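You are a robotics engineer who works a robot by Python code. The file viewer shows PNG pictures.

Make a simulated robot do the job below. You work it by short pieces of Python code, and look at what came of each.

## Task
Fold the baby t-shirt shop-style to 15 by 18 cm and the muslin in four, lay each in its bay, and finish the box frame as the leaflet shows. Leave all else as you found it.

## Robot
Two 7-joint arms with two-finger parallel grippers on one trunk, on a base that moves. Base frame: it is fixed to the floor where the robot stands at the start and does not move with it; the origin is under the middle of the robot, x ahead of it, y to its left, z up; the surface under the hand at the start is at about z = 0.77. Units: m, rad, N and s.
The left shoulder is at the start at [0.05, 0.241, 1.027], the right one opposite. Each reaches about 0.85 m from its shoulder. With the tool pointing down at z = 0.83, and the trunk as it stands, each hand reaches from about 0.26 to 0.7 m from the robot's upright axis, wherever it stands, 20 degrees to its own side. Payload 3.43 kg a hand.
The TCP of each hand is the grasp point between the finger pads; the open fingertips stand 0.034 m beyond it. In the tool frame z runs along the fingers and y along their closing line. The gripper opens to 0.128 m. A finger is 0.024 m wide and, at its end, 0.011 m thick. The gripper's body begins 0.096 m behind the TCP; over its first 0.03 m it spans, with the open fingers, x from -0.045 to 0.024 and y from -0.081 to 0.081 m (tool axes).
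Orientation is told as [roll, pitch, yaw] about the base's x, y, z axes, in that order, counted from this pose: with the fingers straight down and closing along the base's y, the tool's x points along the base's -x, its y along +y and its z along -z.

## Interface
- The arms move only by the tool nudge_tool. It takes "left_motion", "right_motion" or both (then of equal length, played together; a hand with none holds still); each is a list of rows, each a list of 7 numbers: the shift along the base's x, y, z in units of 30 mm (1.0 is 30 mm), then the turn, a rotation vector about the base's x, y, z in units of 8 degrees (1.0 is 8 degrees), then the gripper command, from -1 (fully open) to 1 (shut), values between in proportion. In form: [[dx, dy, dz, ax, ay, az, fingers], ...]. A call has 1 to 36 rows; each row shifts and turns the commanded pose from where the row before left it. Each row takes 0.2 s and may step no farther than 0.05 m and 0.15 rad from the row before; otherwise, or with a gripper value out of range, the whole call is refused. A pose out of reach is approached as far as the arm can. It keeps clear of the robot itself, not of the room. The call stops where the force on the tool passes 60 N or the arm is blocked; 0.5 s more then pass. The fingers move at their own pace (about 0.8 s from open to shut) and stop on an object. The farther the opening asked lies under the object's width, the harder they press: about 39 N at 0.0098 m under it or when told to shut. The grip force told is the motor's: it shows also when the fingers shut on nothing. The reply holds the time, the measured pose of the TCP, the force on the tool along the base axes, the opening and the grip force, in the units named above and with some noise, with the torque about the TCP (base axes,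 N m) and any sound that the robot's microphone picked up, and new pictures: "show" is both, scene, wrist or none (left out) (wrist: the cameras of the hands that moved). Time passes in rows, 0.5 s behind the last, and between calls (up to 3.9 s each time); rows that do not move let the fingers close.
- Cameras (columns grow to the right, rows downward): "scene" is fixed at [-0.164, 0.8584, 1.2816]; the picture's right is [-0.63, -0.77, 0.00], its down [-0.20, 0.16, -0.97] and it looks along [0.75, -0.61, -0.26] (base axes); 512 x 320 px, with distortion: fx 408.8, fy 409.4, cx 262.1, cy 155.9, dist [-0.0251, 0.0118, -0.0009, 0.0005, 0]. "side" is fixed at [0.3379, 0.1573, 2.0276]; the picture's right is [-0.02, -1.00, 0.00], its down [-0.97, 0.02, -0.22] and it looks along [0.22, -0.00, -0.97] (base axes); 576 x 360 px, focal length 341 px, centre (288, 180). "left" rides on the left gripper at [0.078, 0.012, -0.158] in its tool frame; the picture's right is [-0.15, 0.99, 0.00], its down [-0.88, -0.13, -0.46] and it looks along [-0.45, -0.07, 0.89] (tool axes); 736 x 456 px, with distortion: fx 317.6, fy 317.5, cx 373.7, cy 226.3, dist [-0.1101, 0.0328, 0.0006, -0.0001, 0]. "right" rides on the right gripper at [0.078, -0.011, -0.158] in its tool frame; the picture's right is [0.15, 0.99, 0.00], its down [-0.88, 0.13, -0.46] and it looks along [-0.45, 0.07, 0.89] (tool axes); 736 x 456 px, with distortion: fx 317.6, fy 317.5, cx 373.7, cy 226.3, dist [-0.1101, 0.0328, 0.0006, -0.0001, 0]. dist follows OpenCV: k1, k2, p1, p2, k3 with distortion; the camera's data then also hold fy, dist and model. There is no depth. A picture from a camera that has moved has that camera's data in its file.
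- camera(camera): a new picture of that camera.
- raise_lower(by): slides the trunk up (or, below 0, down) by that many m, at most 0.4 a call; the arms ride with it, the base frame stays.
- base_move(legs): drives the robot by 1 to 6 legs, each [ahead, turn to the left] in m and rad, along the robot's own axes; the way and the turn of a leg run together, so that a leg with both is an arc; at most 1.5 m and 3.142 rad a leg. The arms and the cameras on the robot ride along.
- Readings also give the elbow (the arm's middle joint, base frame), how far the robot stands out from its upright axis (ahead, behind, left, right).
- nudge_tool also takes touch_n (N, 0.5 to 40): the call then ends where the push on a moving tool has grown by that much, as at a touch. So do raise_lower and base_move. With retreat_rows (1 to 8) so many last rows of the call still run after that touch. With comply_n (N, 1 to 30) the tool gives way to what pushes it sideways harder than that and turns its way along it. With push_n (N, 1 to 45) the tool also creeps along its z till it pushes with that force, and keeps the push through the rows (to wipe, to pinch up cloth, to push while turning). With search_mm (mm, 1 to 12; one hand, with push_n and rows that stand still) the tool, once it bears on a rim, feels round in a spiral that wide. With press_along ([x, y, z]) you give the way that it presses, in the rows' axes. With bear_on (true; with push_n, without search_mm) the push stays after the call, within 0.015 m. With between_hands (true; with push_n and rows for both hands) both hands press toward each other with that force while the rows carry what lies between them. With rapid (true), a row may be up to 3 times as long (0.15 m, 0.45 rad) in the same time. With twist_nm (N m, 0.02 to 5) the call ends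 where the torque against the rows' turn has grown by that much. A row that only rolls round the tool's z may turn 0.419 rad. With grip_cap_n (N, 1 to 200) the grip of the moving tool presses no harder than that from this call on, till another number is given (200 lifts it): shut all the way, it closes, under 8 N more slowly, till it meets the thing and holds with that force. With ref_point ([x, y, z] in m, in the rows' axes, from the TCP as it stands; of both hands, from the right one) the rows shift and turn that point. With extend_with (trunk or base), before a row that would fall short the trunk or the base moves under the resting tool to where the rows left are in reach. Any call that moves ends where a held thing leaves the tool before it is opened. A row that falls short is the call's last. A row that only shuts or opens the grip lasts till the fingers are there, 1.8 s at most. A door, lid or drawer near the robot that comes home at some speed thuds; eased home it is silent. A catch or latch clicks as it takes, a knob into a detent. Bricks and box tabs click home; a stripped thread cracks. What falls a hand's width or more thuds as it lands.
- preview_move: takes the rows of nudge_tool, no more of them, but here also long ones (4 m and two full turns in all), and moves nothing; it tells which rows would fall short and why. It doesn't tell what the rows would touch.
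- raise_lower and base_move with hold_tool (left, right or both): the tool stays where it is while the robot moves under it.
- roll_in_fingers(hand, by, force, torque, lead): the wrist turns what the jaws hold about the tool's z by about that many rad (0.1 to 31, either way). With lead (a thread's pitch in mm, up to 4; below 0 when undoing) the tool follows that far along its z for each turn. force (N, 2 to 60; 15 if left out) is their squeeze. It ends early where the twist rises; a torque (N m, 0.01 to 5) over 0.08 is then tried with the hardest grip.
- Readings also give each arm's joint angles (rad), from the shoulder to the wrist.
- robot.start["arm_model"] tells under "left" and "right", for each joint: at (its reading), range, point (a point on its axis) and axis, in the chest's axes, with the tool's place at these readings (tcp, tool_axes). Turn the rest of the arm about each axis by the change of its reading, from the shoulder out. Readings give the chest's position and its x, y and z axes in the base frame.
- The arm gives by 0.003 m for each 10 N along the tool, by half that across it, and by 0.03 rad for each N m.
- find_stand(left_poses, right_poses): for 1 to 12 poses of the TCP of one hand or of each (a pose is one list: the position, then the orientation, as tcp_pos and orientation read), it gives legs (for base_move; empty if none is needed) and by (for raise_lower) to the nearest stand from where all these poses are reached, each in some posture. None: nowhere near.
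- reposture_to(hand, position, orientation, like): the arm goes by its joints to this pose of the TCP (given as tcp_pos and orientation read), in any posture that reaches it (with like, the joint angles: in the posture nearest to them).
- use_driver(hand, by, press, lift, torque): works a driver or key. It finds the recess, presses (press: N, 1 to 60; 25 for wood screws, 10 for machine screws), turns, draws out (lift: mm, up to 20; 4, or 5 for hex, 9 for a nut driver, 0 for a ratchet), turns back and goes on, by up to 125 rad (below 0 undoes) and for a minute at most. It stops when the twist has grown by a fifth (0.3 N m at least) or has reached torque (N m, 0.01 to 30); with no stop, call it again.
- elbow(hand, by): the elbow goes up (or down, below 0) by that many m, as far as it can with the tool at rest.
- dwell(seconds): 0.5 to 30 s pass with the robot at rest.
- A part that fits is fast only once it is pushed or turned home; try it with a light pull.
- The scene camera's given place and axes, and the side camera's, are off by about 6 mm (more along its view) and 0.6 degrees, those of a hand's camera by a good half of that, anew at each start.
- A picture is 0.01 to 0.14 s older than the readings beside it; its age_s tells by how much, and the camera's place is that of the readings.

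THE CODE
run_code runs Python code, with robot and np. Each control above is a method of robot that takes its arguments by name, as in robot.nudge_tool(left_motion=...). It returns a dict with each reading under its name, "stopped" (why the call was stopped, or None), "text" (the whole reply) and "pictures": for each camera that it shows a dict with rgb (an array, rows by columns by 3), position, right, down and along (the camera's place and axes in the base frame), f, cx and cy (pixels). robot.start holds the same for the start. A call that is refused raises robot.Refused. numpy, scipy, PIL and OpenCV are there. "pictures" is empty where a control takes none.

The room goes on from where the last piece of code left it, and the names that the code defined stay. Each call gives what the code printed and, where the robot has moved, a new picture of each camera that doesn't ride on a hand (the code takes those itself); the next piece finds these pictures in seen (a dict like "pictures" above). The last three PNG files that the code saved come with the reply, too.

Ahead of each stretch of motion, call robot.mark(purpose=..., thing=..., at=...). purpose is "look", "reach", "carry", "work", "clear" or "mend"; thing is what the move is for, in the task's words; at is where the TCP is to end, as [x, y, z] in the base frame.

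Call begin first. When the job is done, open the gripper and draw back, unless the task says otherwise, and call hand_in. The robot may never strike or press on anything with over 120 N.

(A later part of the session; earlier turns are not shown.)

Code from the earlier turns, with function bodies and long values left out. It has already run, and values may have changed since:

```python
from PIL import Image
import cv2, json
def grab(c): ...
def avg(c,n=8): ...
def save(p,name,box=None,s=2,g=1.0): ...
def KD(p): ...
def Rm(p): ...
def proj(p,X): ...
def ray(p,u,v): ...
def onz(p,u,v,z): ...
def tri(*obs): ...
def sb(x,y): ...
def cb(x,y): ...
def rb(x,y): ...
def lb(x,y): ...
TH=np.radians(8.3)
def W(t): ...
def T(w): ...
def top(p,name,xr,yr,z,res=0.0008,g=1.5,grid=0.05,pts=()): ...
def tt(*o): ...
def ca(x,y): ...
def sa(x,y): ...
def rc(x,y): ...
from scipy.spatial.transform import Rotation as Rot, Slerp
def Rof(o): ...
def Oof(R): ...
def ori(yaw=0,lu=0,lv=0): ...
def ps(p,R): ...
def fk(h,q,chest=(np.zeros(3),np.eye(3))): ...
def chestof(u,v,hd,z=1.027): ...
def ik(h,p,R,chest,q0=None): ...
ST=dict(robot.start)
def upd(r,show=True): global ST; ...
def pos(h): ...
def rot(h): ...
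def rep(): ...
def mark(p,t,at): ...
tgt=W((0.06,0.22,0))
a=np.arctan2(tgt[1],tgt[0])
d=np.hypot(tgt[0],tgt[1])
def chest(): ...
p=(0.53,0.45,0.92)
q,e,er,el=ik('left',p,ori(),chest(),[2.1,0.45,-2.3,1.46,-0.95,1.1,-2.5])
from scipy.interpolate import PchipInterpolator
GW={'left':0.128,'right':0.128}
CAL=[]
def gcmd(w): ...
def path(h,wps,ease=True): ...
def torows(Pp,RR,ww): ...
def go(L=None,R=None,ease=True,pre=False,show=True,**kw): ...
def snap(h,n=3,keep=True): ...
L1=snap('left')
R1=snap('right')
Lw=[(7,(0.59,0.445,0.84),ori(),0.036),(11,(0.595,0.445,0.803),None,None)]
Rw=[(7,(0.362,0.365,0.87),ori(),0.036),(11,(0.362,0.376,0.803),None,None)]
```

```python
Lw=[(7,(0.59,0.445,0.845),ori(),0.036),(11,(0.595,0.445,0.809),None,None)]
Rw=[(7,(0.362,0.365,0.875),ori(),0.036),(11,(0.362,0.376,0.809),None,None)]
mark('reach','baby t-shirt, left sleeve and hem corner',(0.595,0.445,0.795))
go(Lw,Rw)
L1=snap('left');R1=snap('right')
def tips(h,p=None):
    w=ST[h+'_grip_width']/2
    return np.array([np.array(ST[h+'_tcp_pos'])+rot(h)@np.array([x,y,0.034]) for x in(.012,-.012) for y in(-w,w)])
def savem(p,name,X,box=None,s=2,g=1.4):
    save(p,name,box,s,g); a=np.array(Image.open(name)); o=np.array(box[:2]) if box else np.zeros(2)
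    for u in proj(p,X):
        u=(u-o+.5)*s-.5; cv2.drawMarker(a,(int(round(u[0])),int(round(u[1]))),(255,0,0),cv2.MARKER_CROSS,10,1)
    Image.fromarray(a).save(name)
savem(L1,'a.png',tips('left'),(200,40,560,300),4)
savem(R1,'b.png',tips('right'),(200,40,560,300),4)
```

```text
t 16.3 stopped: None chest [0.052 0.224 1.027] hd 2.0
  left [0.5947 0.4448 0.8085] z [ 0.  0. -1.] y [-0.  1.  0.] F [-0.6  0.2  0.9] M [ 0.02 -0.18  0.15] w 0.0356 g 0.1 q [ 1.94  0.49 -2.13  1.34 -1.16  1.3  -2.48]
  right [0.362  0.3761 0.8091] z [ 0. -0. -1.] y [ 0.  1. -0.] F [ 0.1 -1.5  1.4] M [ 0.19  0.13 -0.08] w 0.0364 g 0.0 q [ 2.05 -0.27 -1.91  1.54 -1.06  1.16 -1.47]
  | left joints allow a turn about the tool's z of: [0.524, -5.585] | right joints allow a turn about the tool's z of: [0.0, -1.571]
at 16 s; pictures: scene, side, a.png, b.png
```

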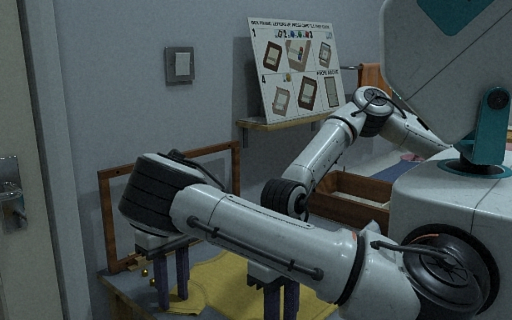

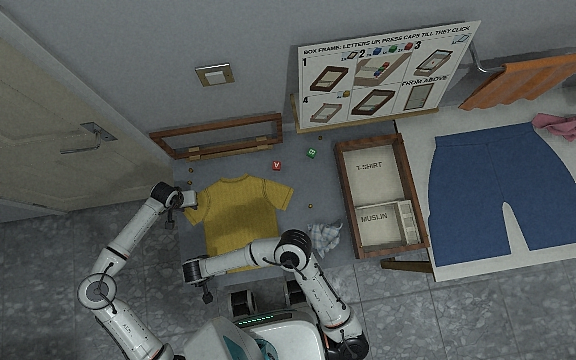

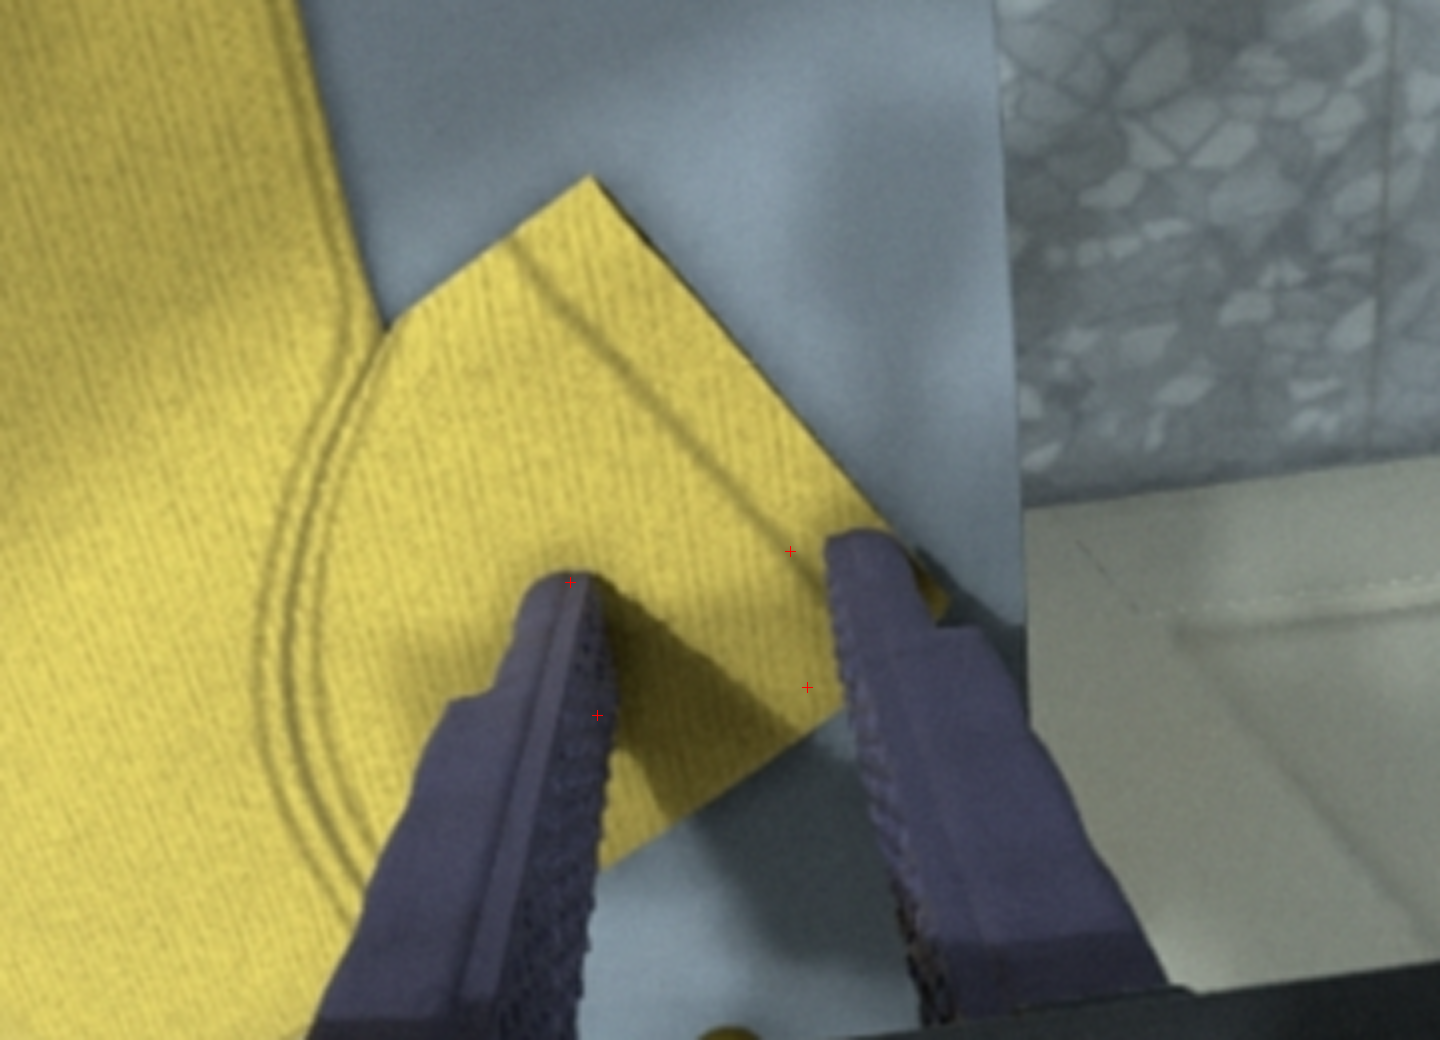

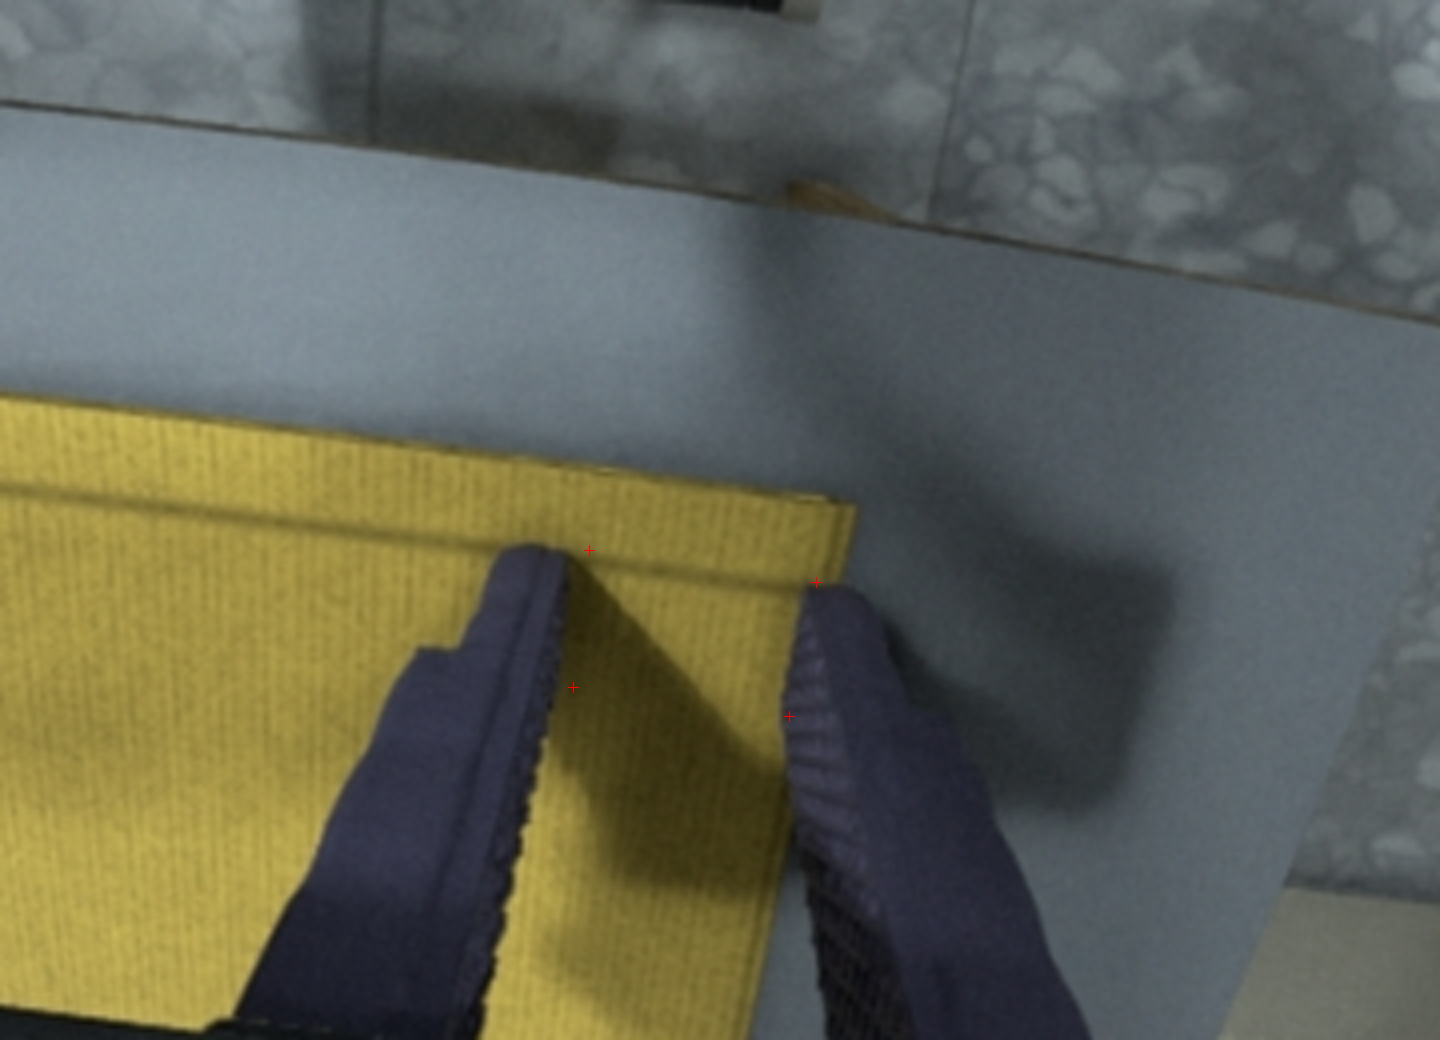

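```python
def cr(p,box,s): return lambda x,y:(p,box[0]+(x+.5)/s-.5,box[1]+(y+.5)/s-.5)
r1=cr(R1,(200,40),4); l1=cr(L1,(200,40),4)
print(T(onz(*r1(855,507),0.763)),T(onz(*r1(750,1035),0.763)))
print(tt(r1(855,507),(CAL[1],*proj(CAL[1],W((0.338,0.401,0.76))))))
go([(7,pos('left'),None,None)],[(2,pos('right')+[0,-0.003,0],None,None),(7,None,None,None)],ease=False,push_n=7)
L2=snap('left');R2=snap('right')
savem(L2,'a.png',tips('left'),(200,40,560,300),4)
savem(R2,'b.png',tips('right'),(200,40,560,300),4)
```

```text
[0.34034349 0.40009166 0.763     ] [0.45265159 0.40110846 0.763     ]
(array([0.3378, 0.3984, 0.7689]), [0.0011, 0.0011])
t 18.0 stopped: None chest [0.051 0.224 1.027] hd 2.0
  left [0.5949 0.4449 0.8064] z [ 0.  0. -1.] y [-0.  1.  0.] F [-2.9  0.3  7.6] M [ 0.21 -0.34  0.09] w 0.0356 g 0.1 q [ 1.93  0.49 -2.13  1.34 -1.16  1.29 -2.48]
  right [0.3619 0.3734 0.8068] z [ 0. -0. -1.] y [0. 1. 0.] F [ 0.3 -0.3  6.2] M [-0.03  0.14 -0.03] w 0.036 g 0.0 q [ 2.05 -0.27 -1.91  1.56 -1.06  1.16 -1.47]
  | left joints allow a turn about the tool's z of: [0.524, -5.585] | right joints allow a turn about the tool's z of: [0.0, -1.571]
at 18 s; pictures: scene, side, a.png, b.png
```

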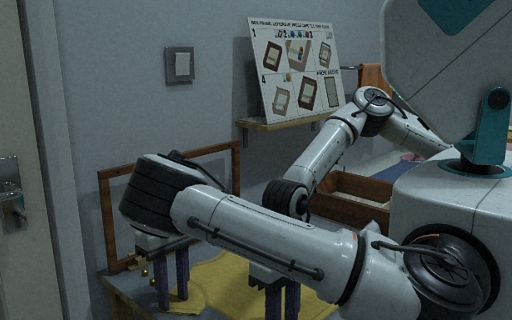

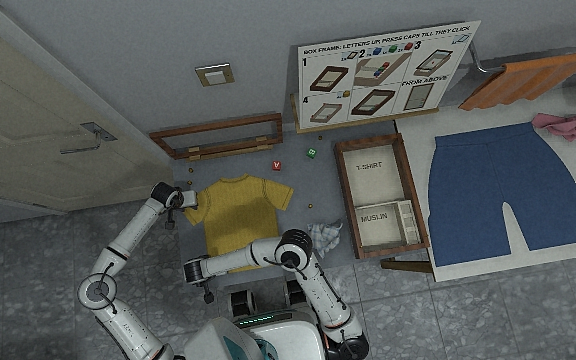

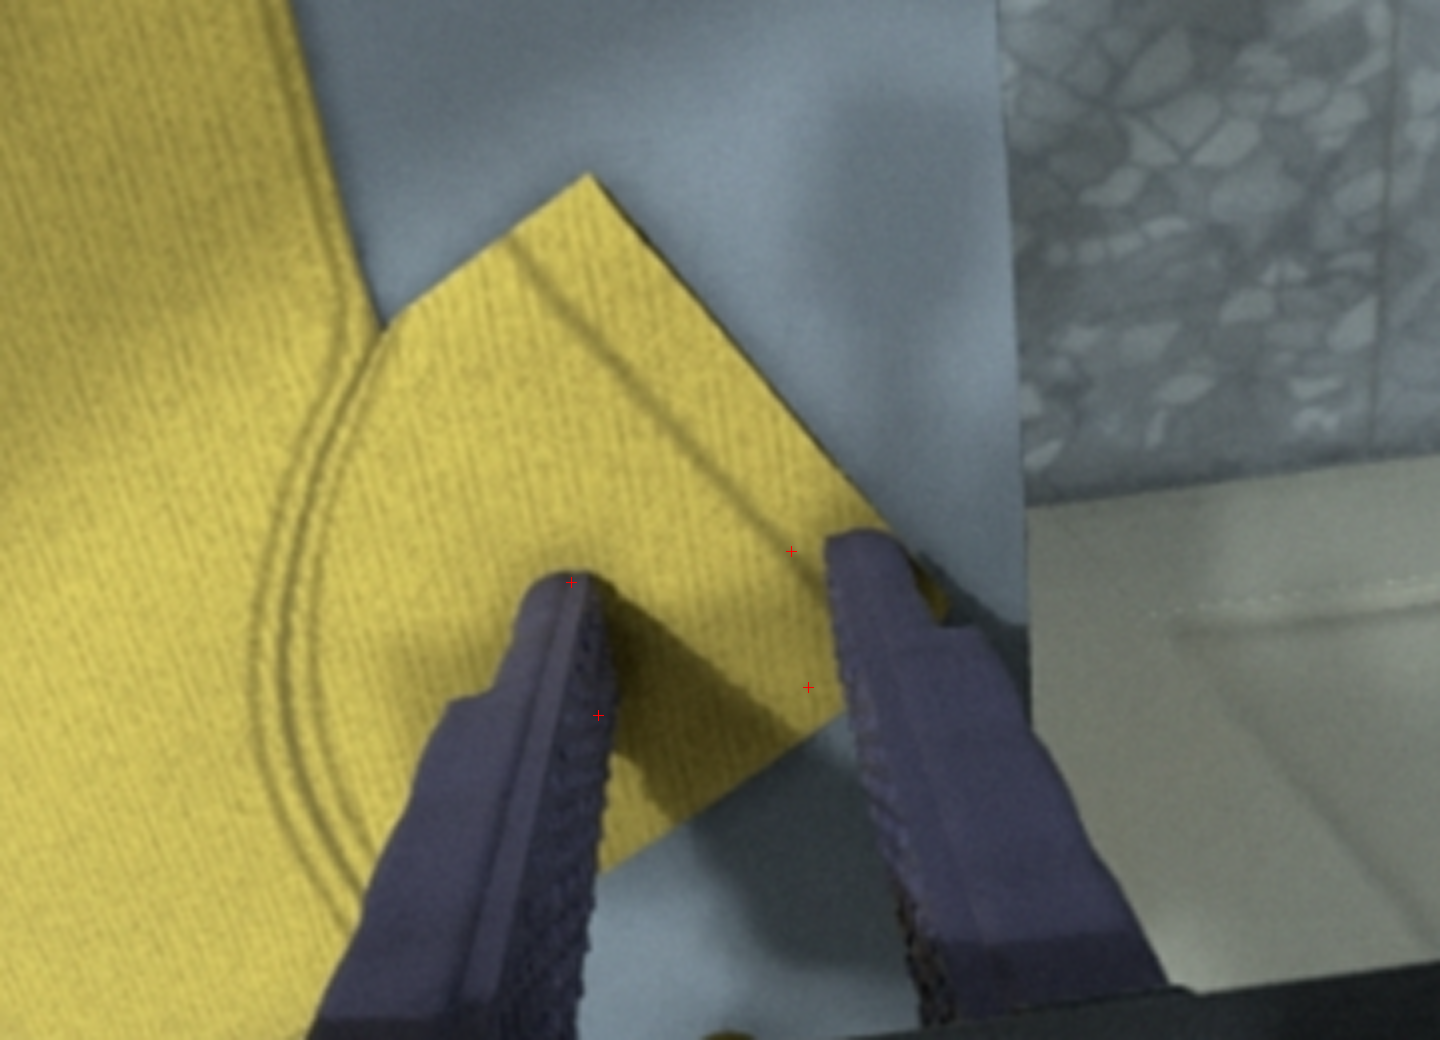

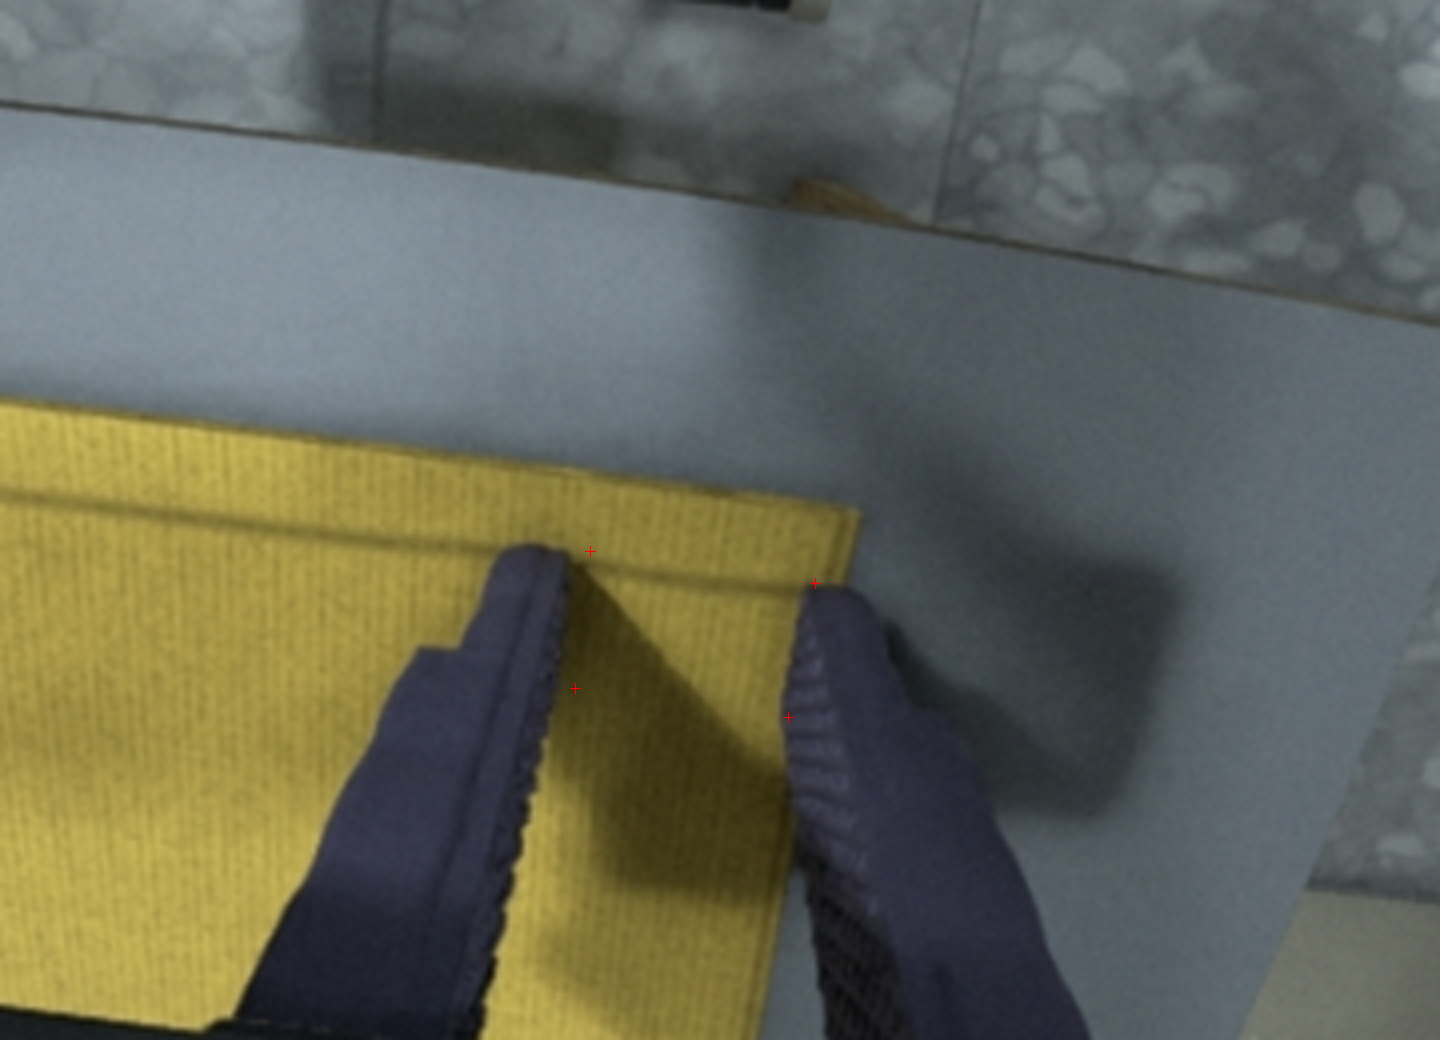

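```python
def pinchw(h,d,w0,nrow=None):
    """close from w0 while the TCP shifts by half the closing along unit d (table frame)"""
    p=pos(h); d=np.array(d,float); n=nrow or int(round((w0-0.012)/0.004))
    return [(n,p+d*(w0-0.012)/2,None,0.012),(n+1,p+d*(w0-0.008)/2,None,0.0),(n+2,p+d*(w0-0.005)/2,None,0.0),(n+4,None,None,0.0)]
mark('work','baby t-shirt, pinch the left side',(0.595,0.43,0.806))
go(pinchw('left',(0,-1,0),0.036),pinchw('right',(0,-1,0),0.036),ease=False,push_n=7)
L3=snap('left',keep=False);R3=snap('right',keep=False)
savem(L3,'a.png',tips('left'),(200,40,560,300),4)
savem(R3,'b.png',tips('right'),(200,40,560,300),4)
save(avg('scene',4),'c.png',(120,230,380,320),6,1.7)
```

```text
t 20.2 stopped: None chest [0.051 0.224 1.027] hd 2.0
  left [0.5953 0.4304 0.8063] z [ 0.01  0.01 -1.  ] y [-0.  1.  0.] F [-1.4  1.   7.9] M [ 0.32 -0.15  0.01] w 0.005 g 5.1 q [ 1.93  0.46 -2.12  1.34 -1.17  1.29 -2.44]
  right [0.3618 0.3584 0.8069] z [ 0.    0.01 -1.  ] y [0.   1.   0.01] F [0.6 2.1 6. ] M [ 0.06  0.   -0.02] w 0.004 g 8.9 q [ 2.05 -0.22 -1.92  1.62 -1.08  1.13 -1.46]
  | left joints allow a turn about the tool's z of: [0.524, -5.585] | right joints allow a turn about the tool's z of: [0.698, -1.571]
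at 20 s; pictures: scene, side, a.png, b.png, c.png
```

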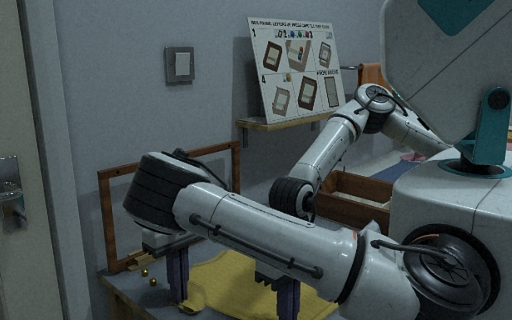

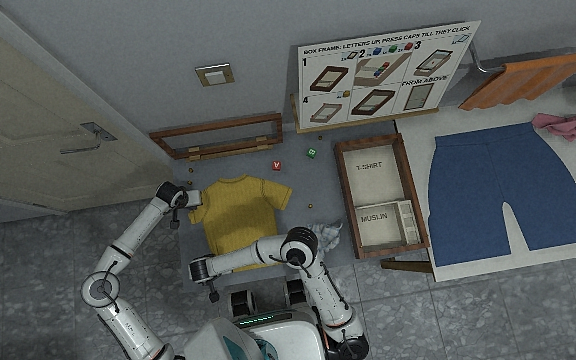

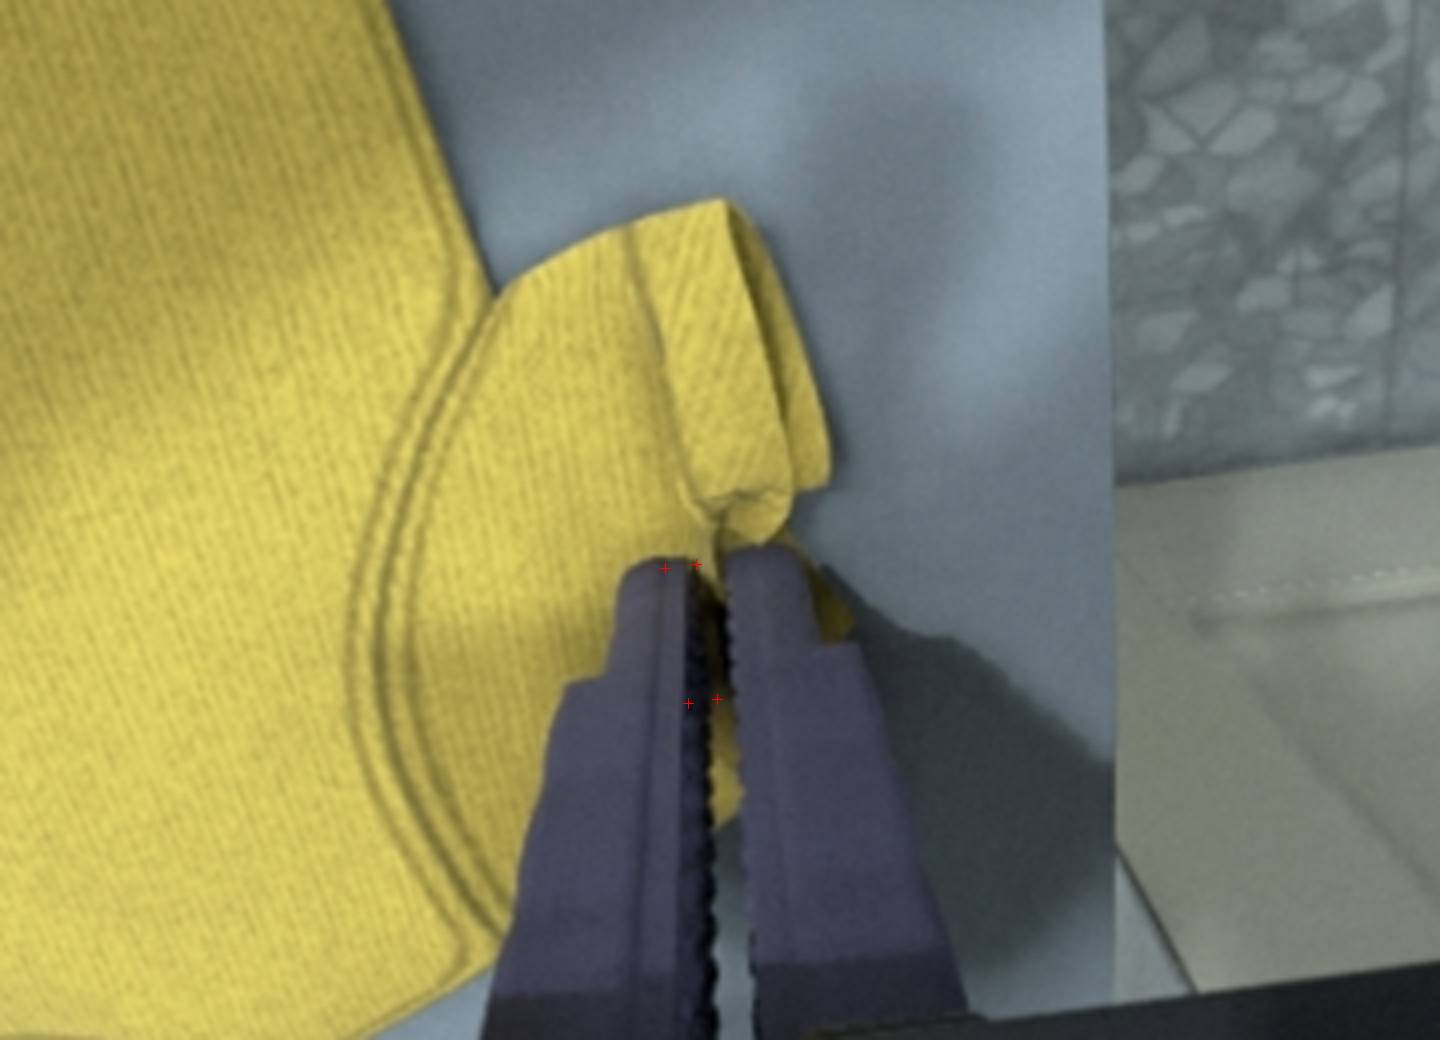

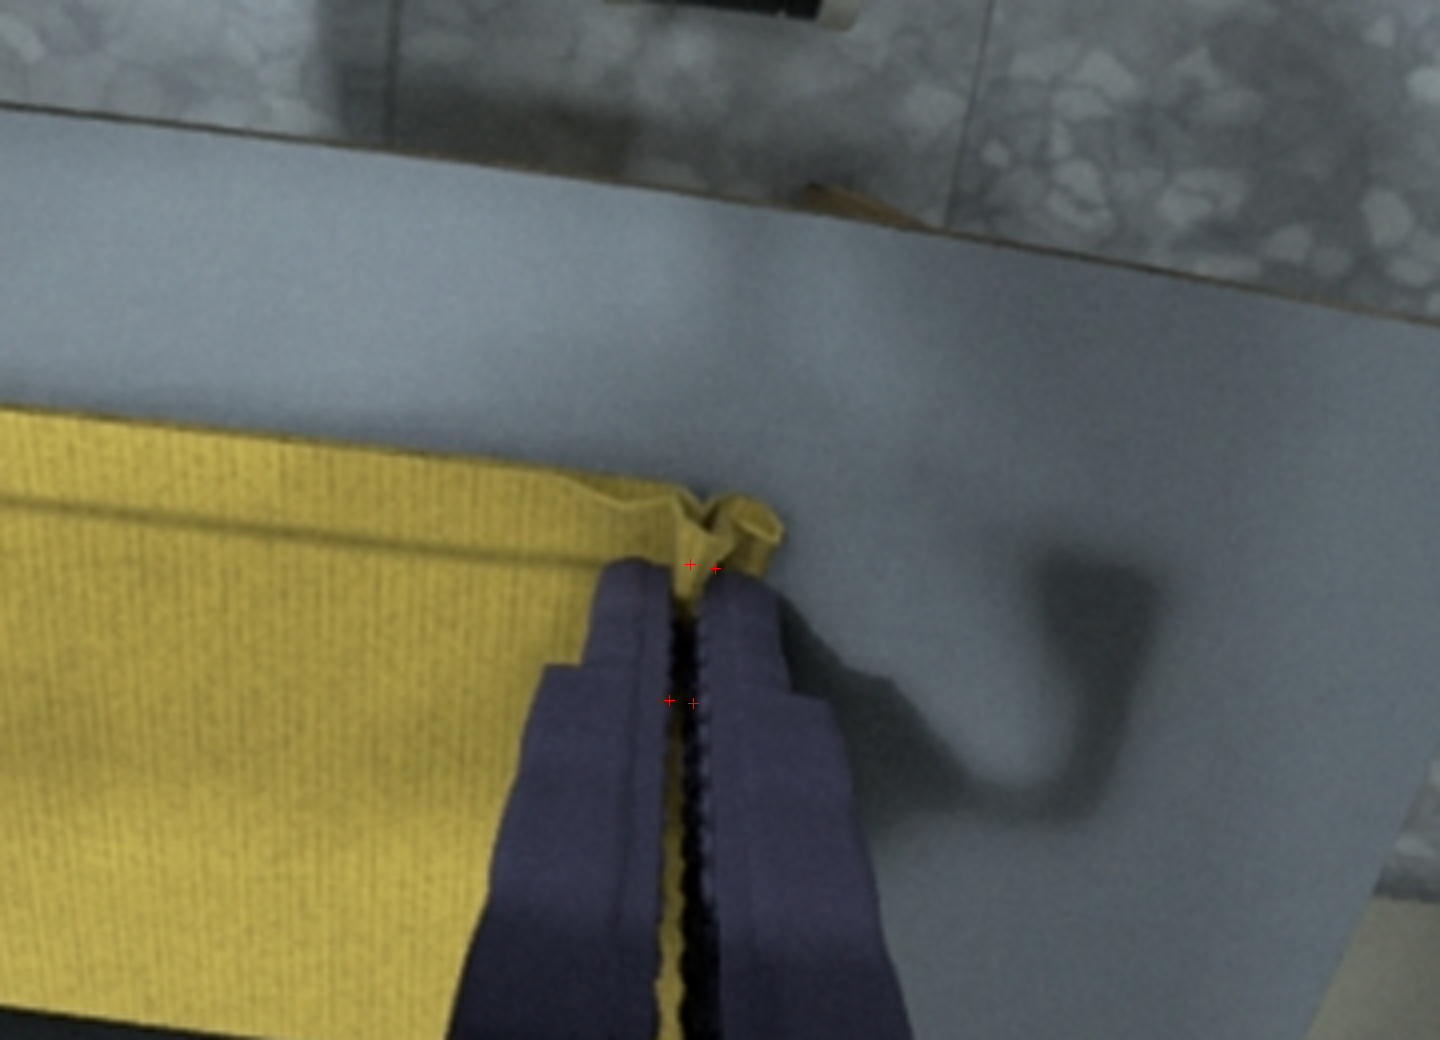

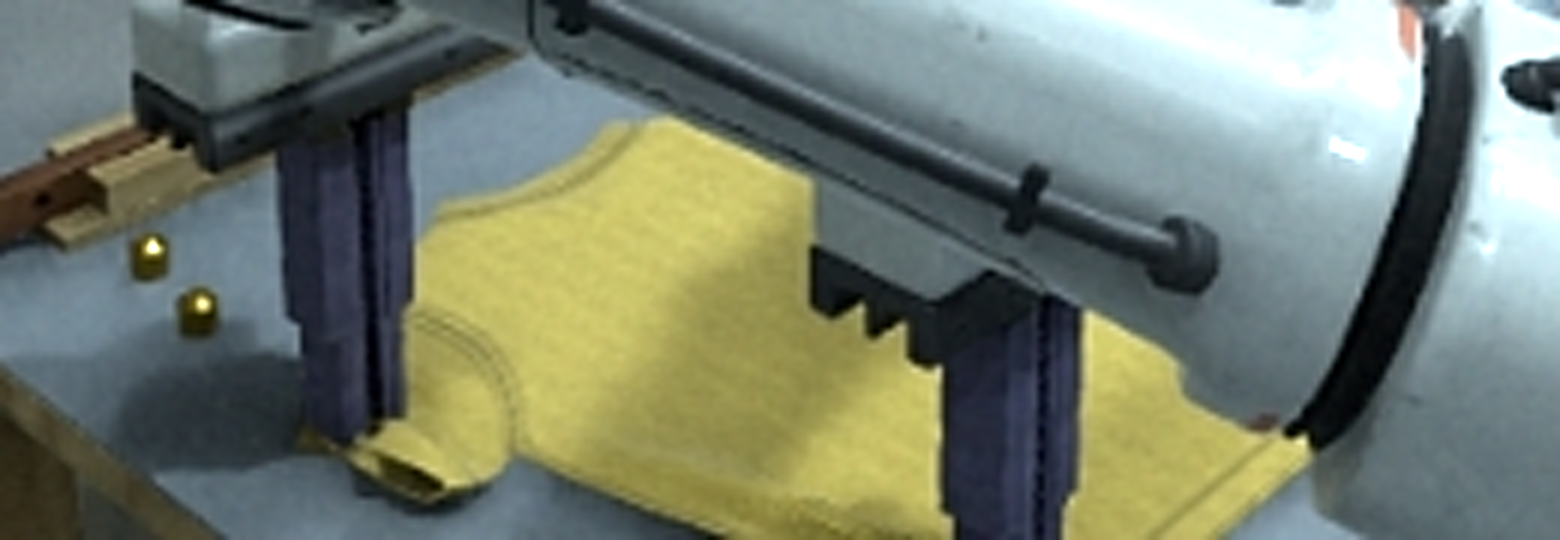

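```python
ZT=0.770
def tip(h): return pos(h)+0.034*T(rot(h)[:,2])
def tcp_for(tp,R): return np.array(tp,float)-0.034*T(R[:,2])
def arcw(h,end,H,n,Rend,k=6):
    a=tip(h); b=np.array(end,float); sl=Slerp([0,1],Rot.from_matrix([rot(h),Rend])); out=[]
    for i in range(1,n+1):
        s=i/n; s=0.5*s+0.5*(3*s*s-2*s**3); ph=np.pi*s
        f=0.65*(1-np.cos(ph))/2+0.35*s
        p=a+(b-a)*f; p[2]=a[2]+(b[2]-a[2])*s+H*np.sin(ph)
        R=sl(s).as_matrix(); out.append((i,tcp_for(p,R),R,None))
    return out
Lw=arcw('left',(0.595,0.250,0.784),0.065,18,ori(0,0,18))
Rw=arcw('right',(0.362,0.320,0.783),0.018,18,ori(0,0,18))
if 'every' in go(Lw,Rw,ease=False,pre=True):
    mark('work','baby t-shirt, fold the left side',Lw[-1][1])
    go(Lw,Rw,ease=False)
    L3=snap('left',keep=False);R3=snap('right',keep=False)
    save(L3,'a.png',None,2,1.4)
    save(R3,'b.png',None,2,1.4)
    save(avg('scene',4),'c.png',(120,210,380,320),6,1.7)
```

```text
preview: every row is in reach
t 24.3 stopped: None chest [0.051 0.224 1.027] hd 2.0
  left [0.5944 0.2385 0.8124] z [-0.01  0.3  -0.95] y [0.   0.95 0.3 ] F [-1.2  1.  -0.1] M [-0.07 -0.1   0.11] w 0.005 g 5.1 q [ 1.79 -0.28 -2.08  0.7  -1.19  1.62 -2.29]
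  right [0.3623 0.3084 0.8128] z [-0.    0.3  -0.95] y [-0.    0.95  0.3 ] F [ 1.  -1.6  4.4] M [0.19 0.05 0.03] w 0.004 g 9.5 q [ 2.06  0.16 -1.96  2.03 -1.3   0.8  -1.37]
  | left joints allow a turn about the tool's z of: [0.698, -1.745] | right joints allow a turn about the tool's z of: [4.712, -1.571]
at 25 s; pictures: scene, side, a.png, b.png, c.png
```

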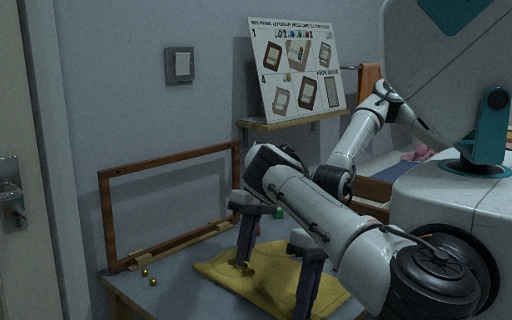

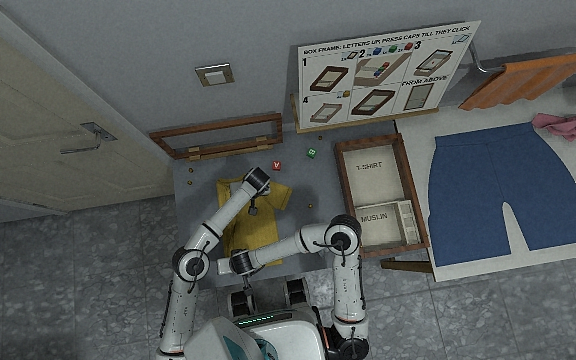

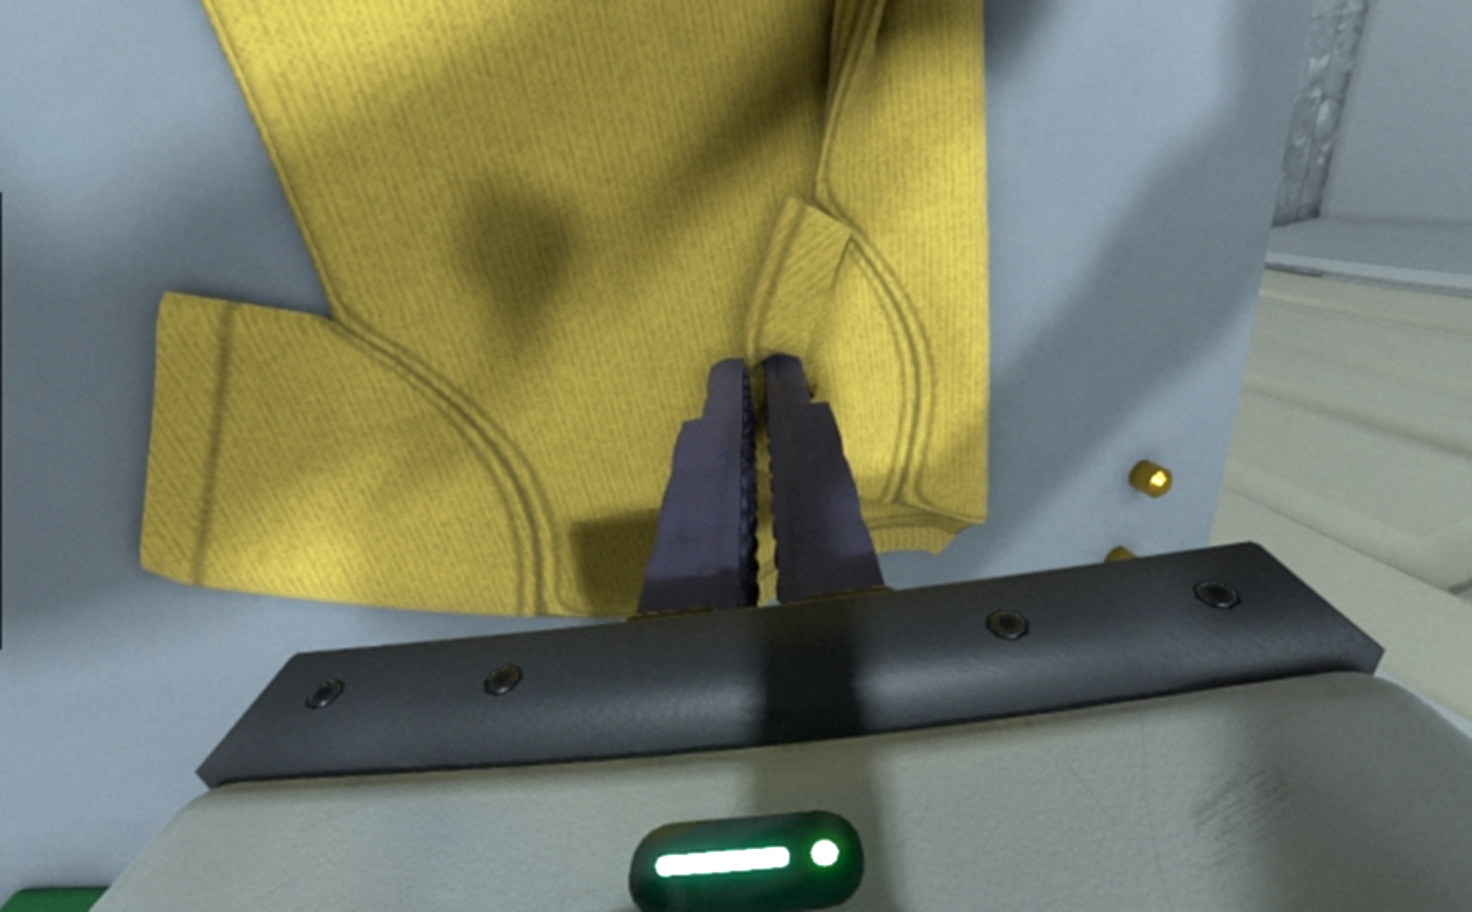

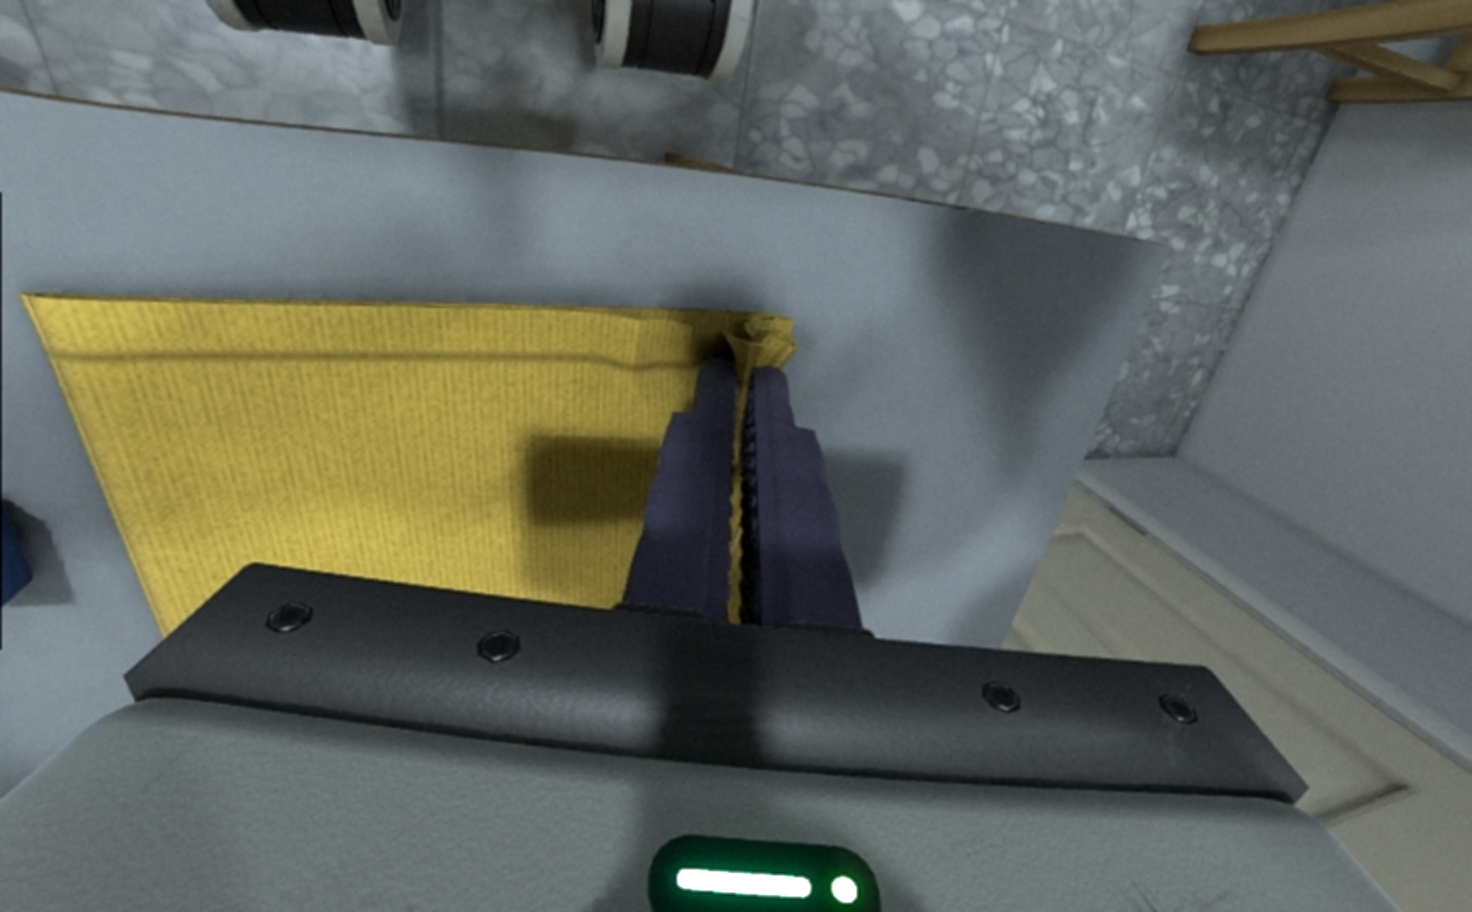

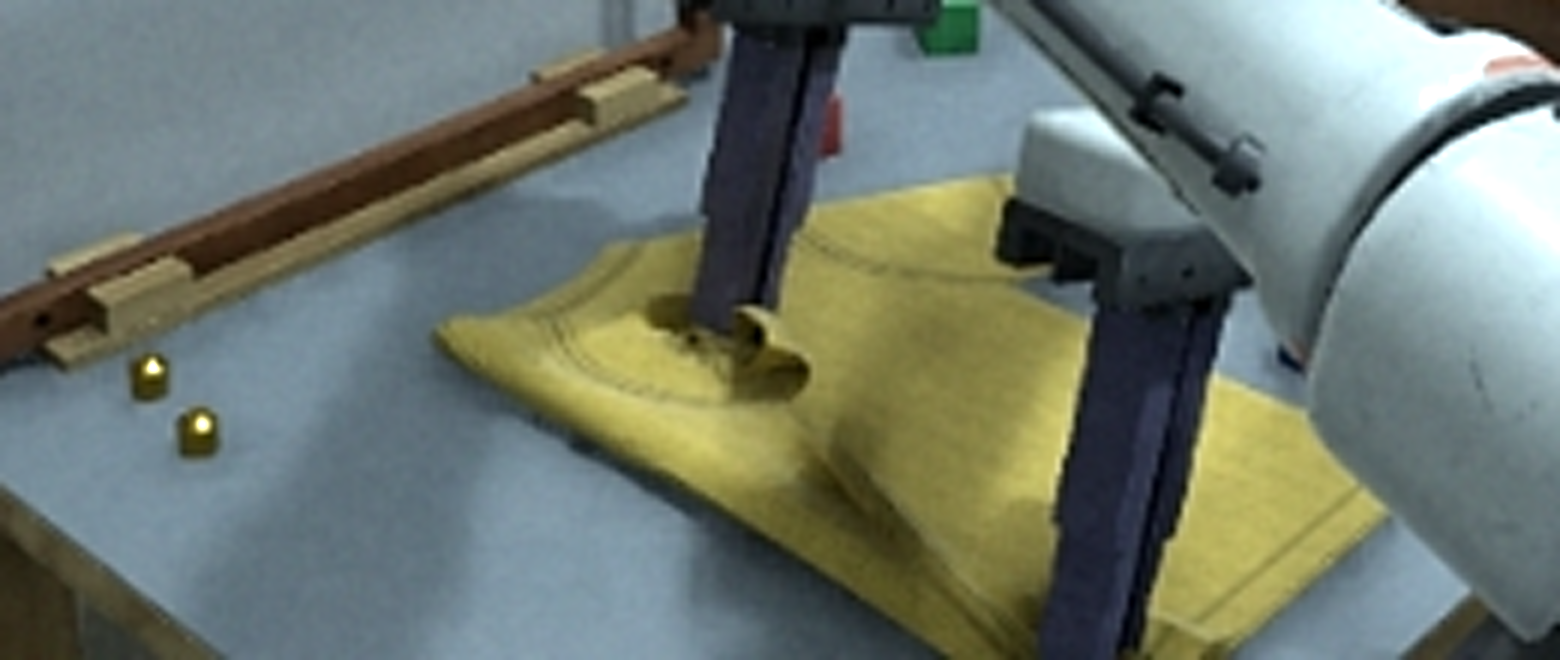

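```python
COR={'left':np.array([-0.002,-0.0047,0,0,0,0]),'right':np.array([0,0.0027,0,0,0,0])}
def fix(p,c=None):
    if 'hand' not in p: return p
    c=COR[p['hand']] if c is None else c
    q=dict(p); raw=p.get('raw',{k:np.array(p[k]) for k in('position','right','down','along')}); q['raw']=raw
    R=p['R']; dR=R@Rot.from_rotvec(c[3:]).as_matrix()@R.T
    q['position']=raw['position']+R@c[:3]
    for k in('right','down','along'): q[k]=dR@raw[k]
    return q
def look(h,n=3,keep=True): return fix(snap(h,n,keep))
a=top(fix(L3),None,(0.30,0.76),(0.02,0.42),0.775,0.0006,grid=0.02)
b=top(fix(R3),None,(0.30,0.76),(0.02,0.42),0.775,0.0006,grid=0.02)
Image.fromarray(np.hstack([a,b])).save('a.png')
top(avg('side',6),'b.png',(0.28,0.76),(0.0,0.52),0.775,0.0006,grid=0.02)
```

```text
at 25 s; pictures: a.png, b.png
```

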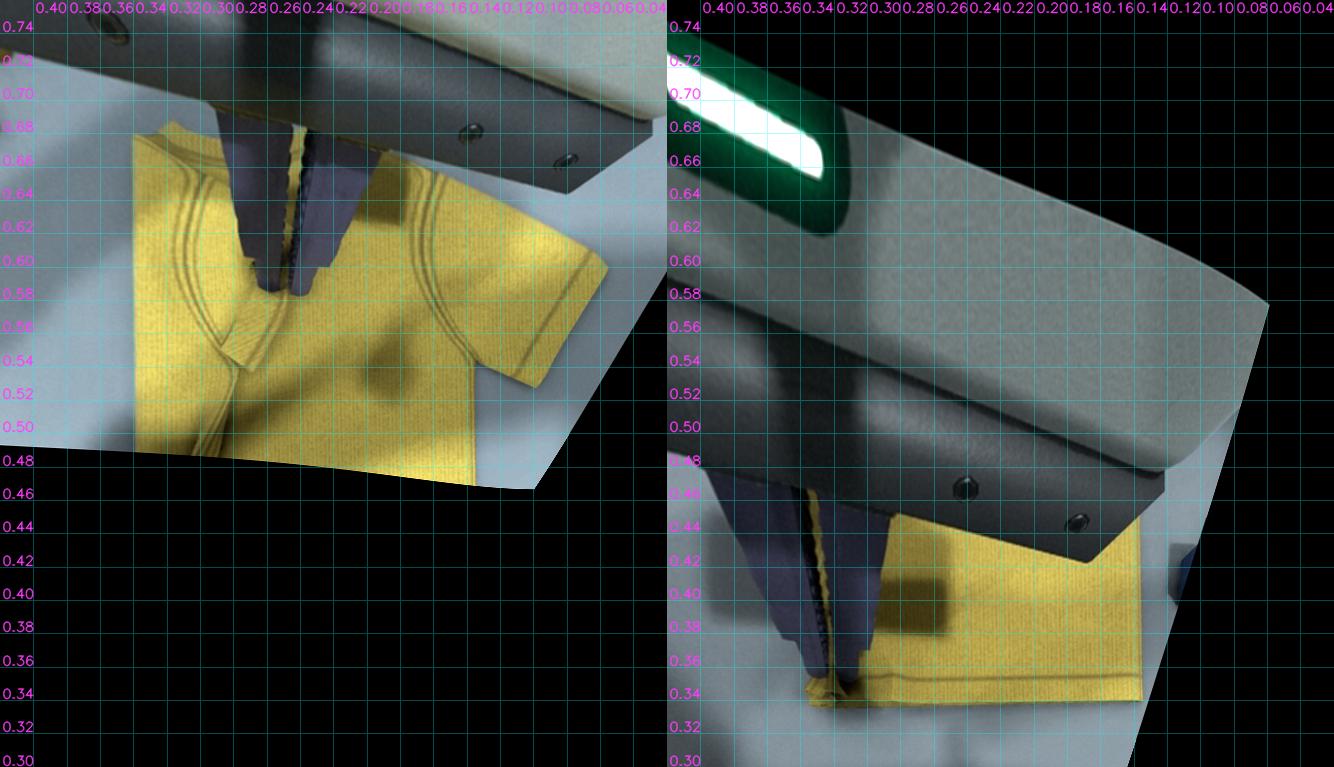

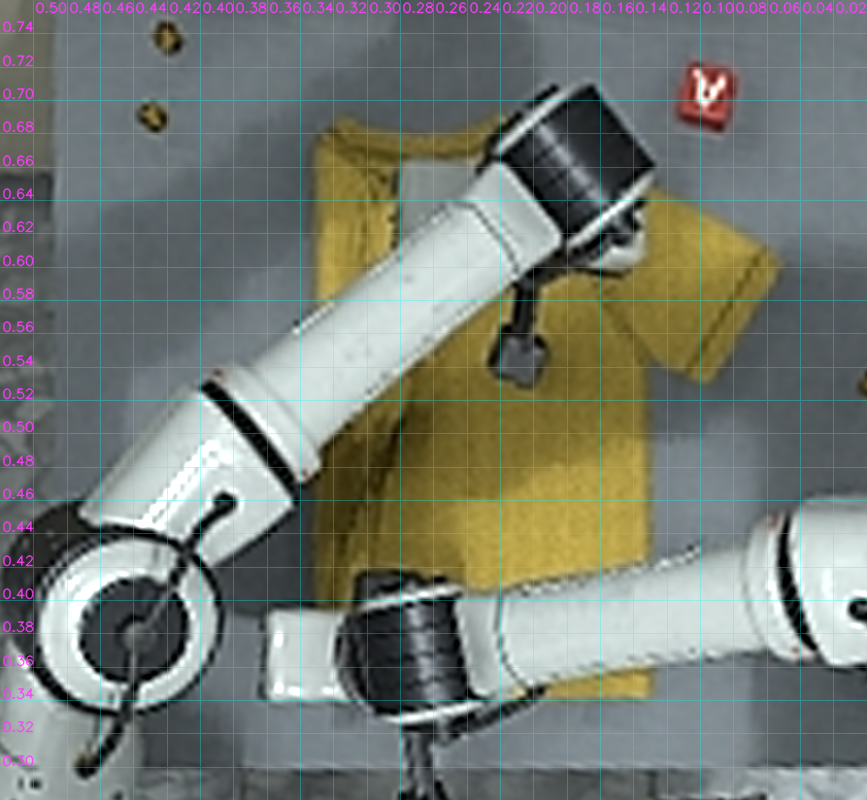

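```python
def relw(h,d,L=0.05,zt_=0.781,w=0.016,up=0.07,Rend=None):
    a=tip(h); d=np.array(d,float); R0_=rot(h); R1_=ori() if Rend is None else Rend
    sl=Slerp([0,1],Rot.from_matrix([R0_,R1_])); o=[]
    def add(k,dd,z,s,ww): 
        R=sl(s).as_matrix(); p=a+d*dd; p[2]=z; o.append((k,tcp_for(p,R),R,ww))
    add(1,0,a[2]+0.001,0,w); add(3,0.003,zt_+0.001,0.1,w); add(7,L*0.6,zt_,0.8,w); add(10,L,zt_+0.001,1,w); add(15,L+0.012,zt_+up,1,0.036)
    return o
Lw=relw('left',(0,-1,0),0.045,0.782); Rw=relw('right',(0,-1,0),0.05,0.780)
if 'every' in go(Lw,Rw,pre=True):
    mark('clear','baby t-shirt, left side',Lw[-1][1])
    go(Lw,Rw)
    L3=look('left');R3=look('right')
    a=top(L3,None,(0.30,0.76),(0.02,0.42),0.775,0.0006,grid=0.02)
    b=top(R3,None,(0.30,0.76),(0.02,0.42),0.775,0.0006,grid=0.02)
    Image.fromarray(np.hstack([a,b])).save('a.png')
    save(R3,'b.png',None,2,1.4)
    save(avg('scene',4),'c.png',(120,210,380,320),6,1.7)
```

```text
preview: every row is in reach
t 27.9 stopped: None chest [0.052 0.224 1.027] hd 2.0
  left [0.5941 0.1913 0.8854] z [ 0.  0. -1.] y [0. 1. 0.] F [-1.9 -0.9 -0.7] M [ 0.37 -0.33 -0.1 ] w 0.036 g 0.0 q [ 1.89 -0.18 -1.88  0.77 -1.09  1.56 -2.29]
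  right [0.3614 0.2566 0.8836] z [-0.  0. -1.] y [-0.  1.  0.] F [-0.3  0.6  0.8] M [ 0.01 -0.09 -0.05] w 0.036 g 0.0 q [ 2.22  0.14 -1.85  1.93 -0.99  1.22 -1.52]
  | left joints allow a turn about the tool's z of: [0.698, -4.014] | right joints allow a turn about the tool's z of: [3.84, -1.571]
at 28 s; pictures: scene, side, a.png, b.png, c.png
```

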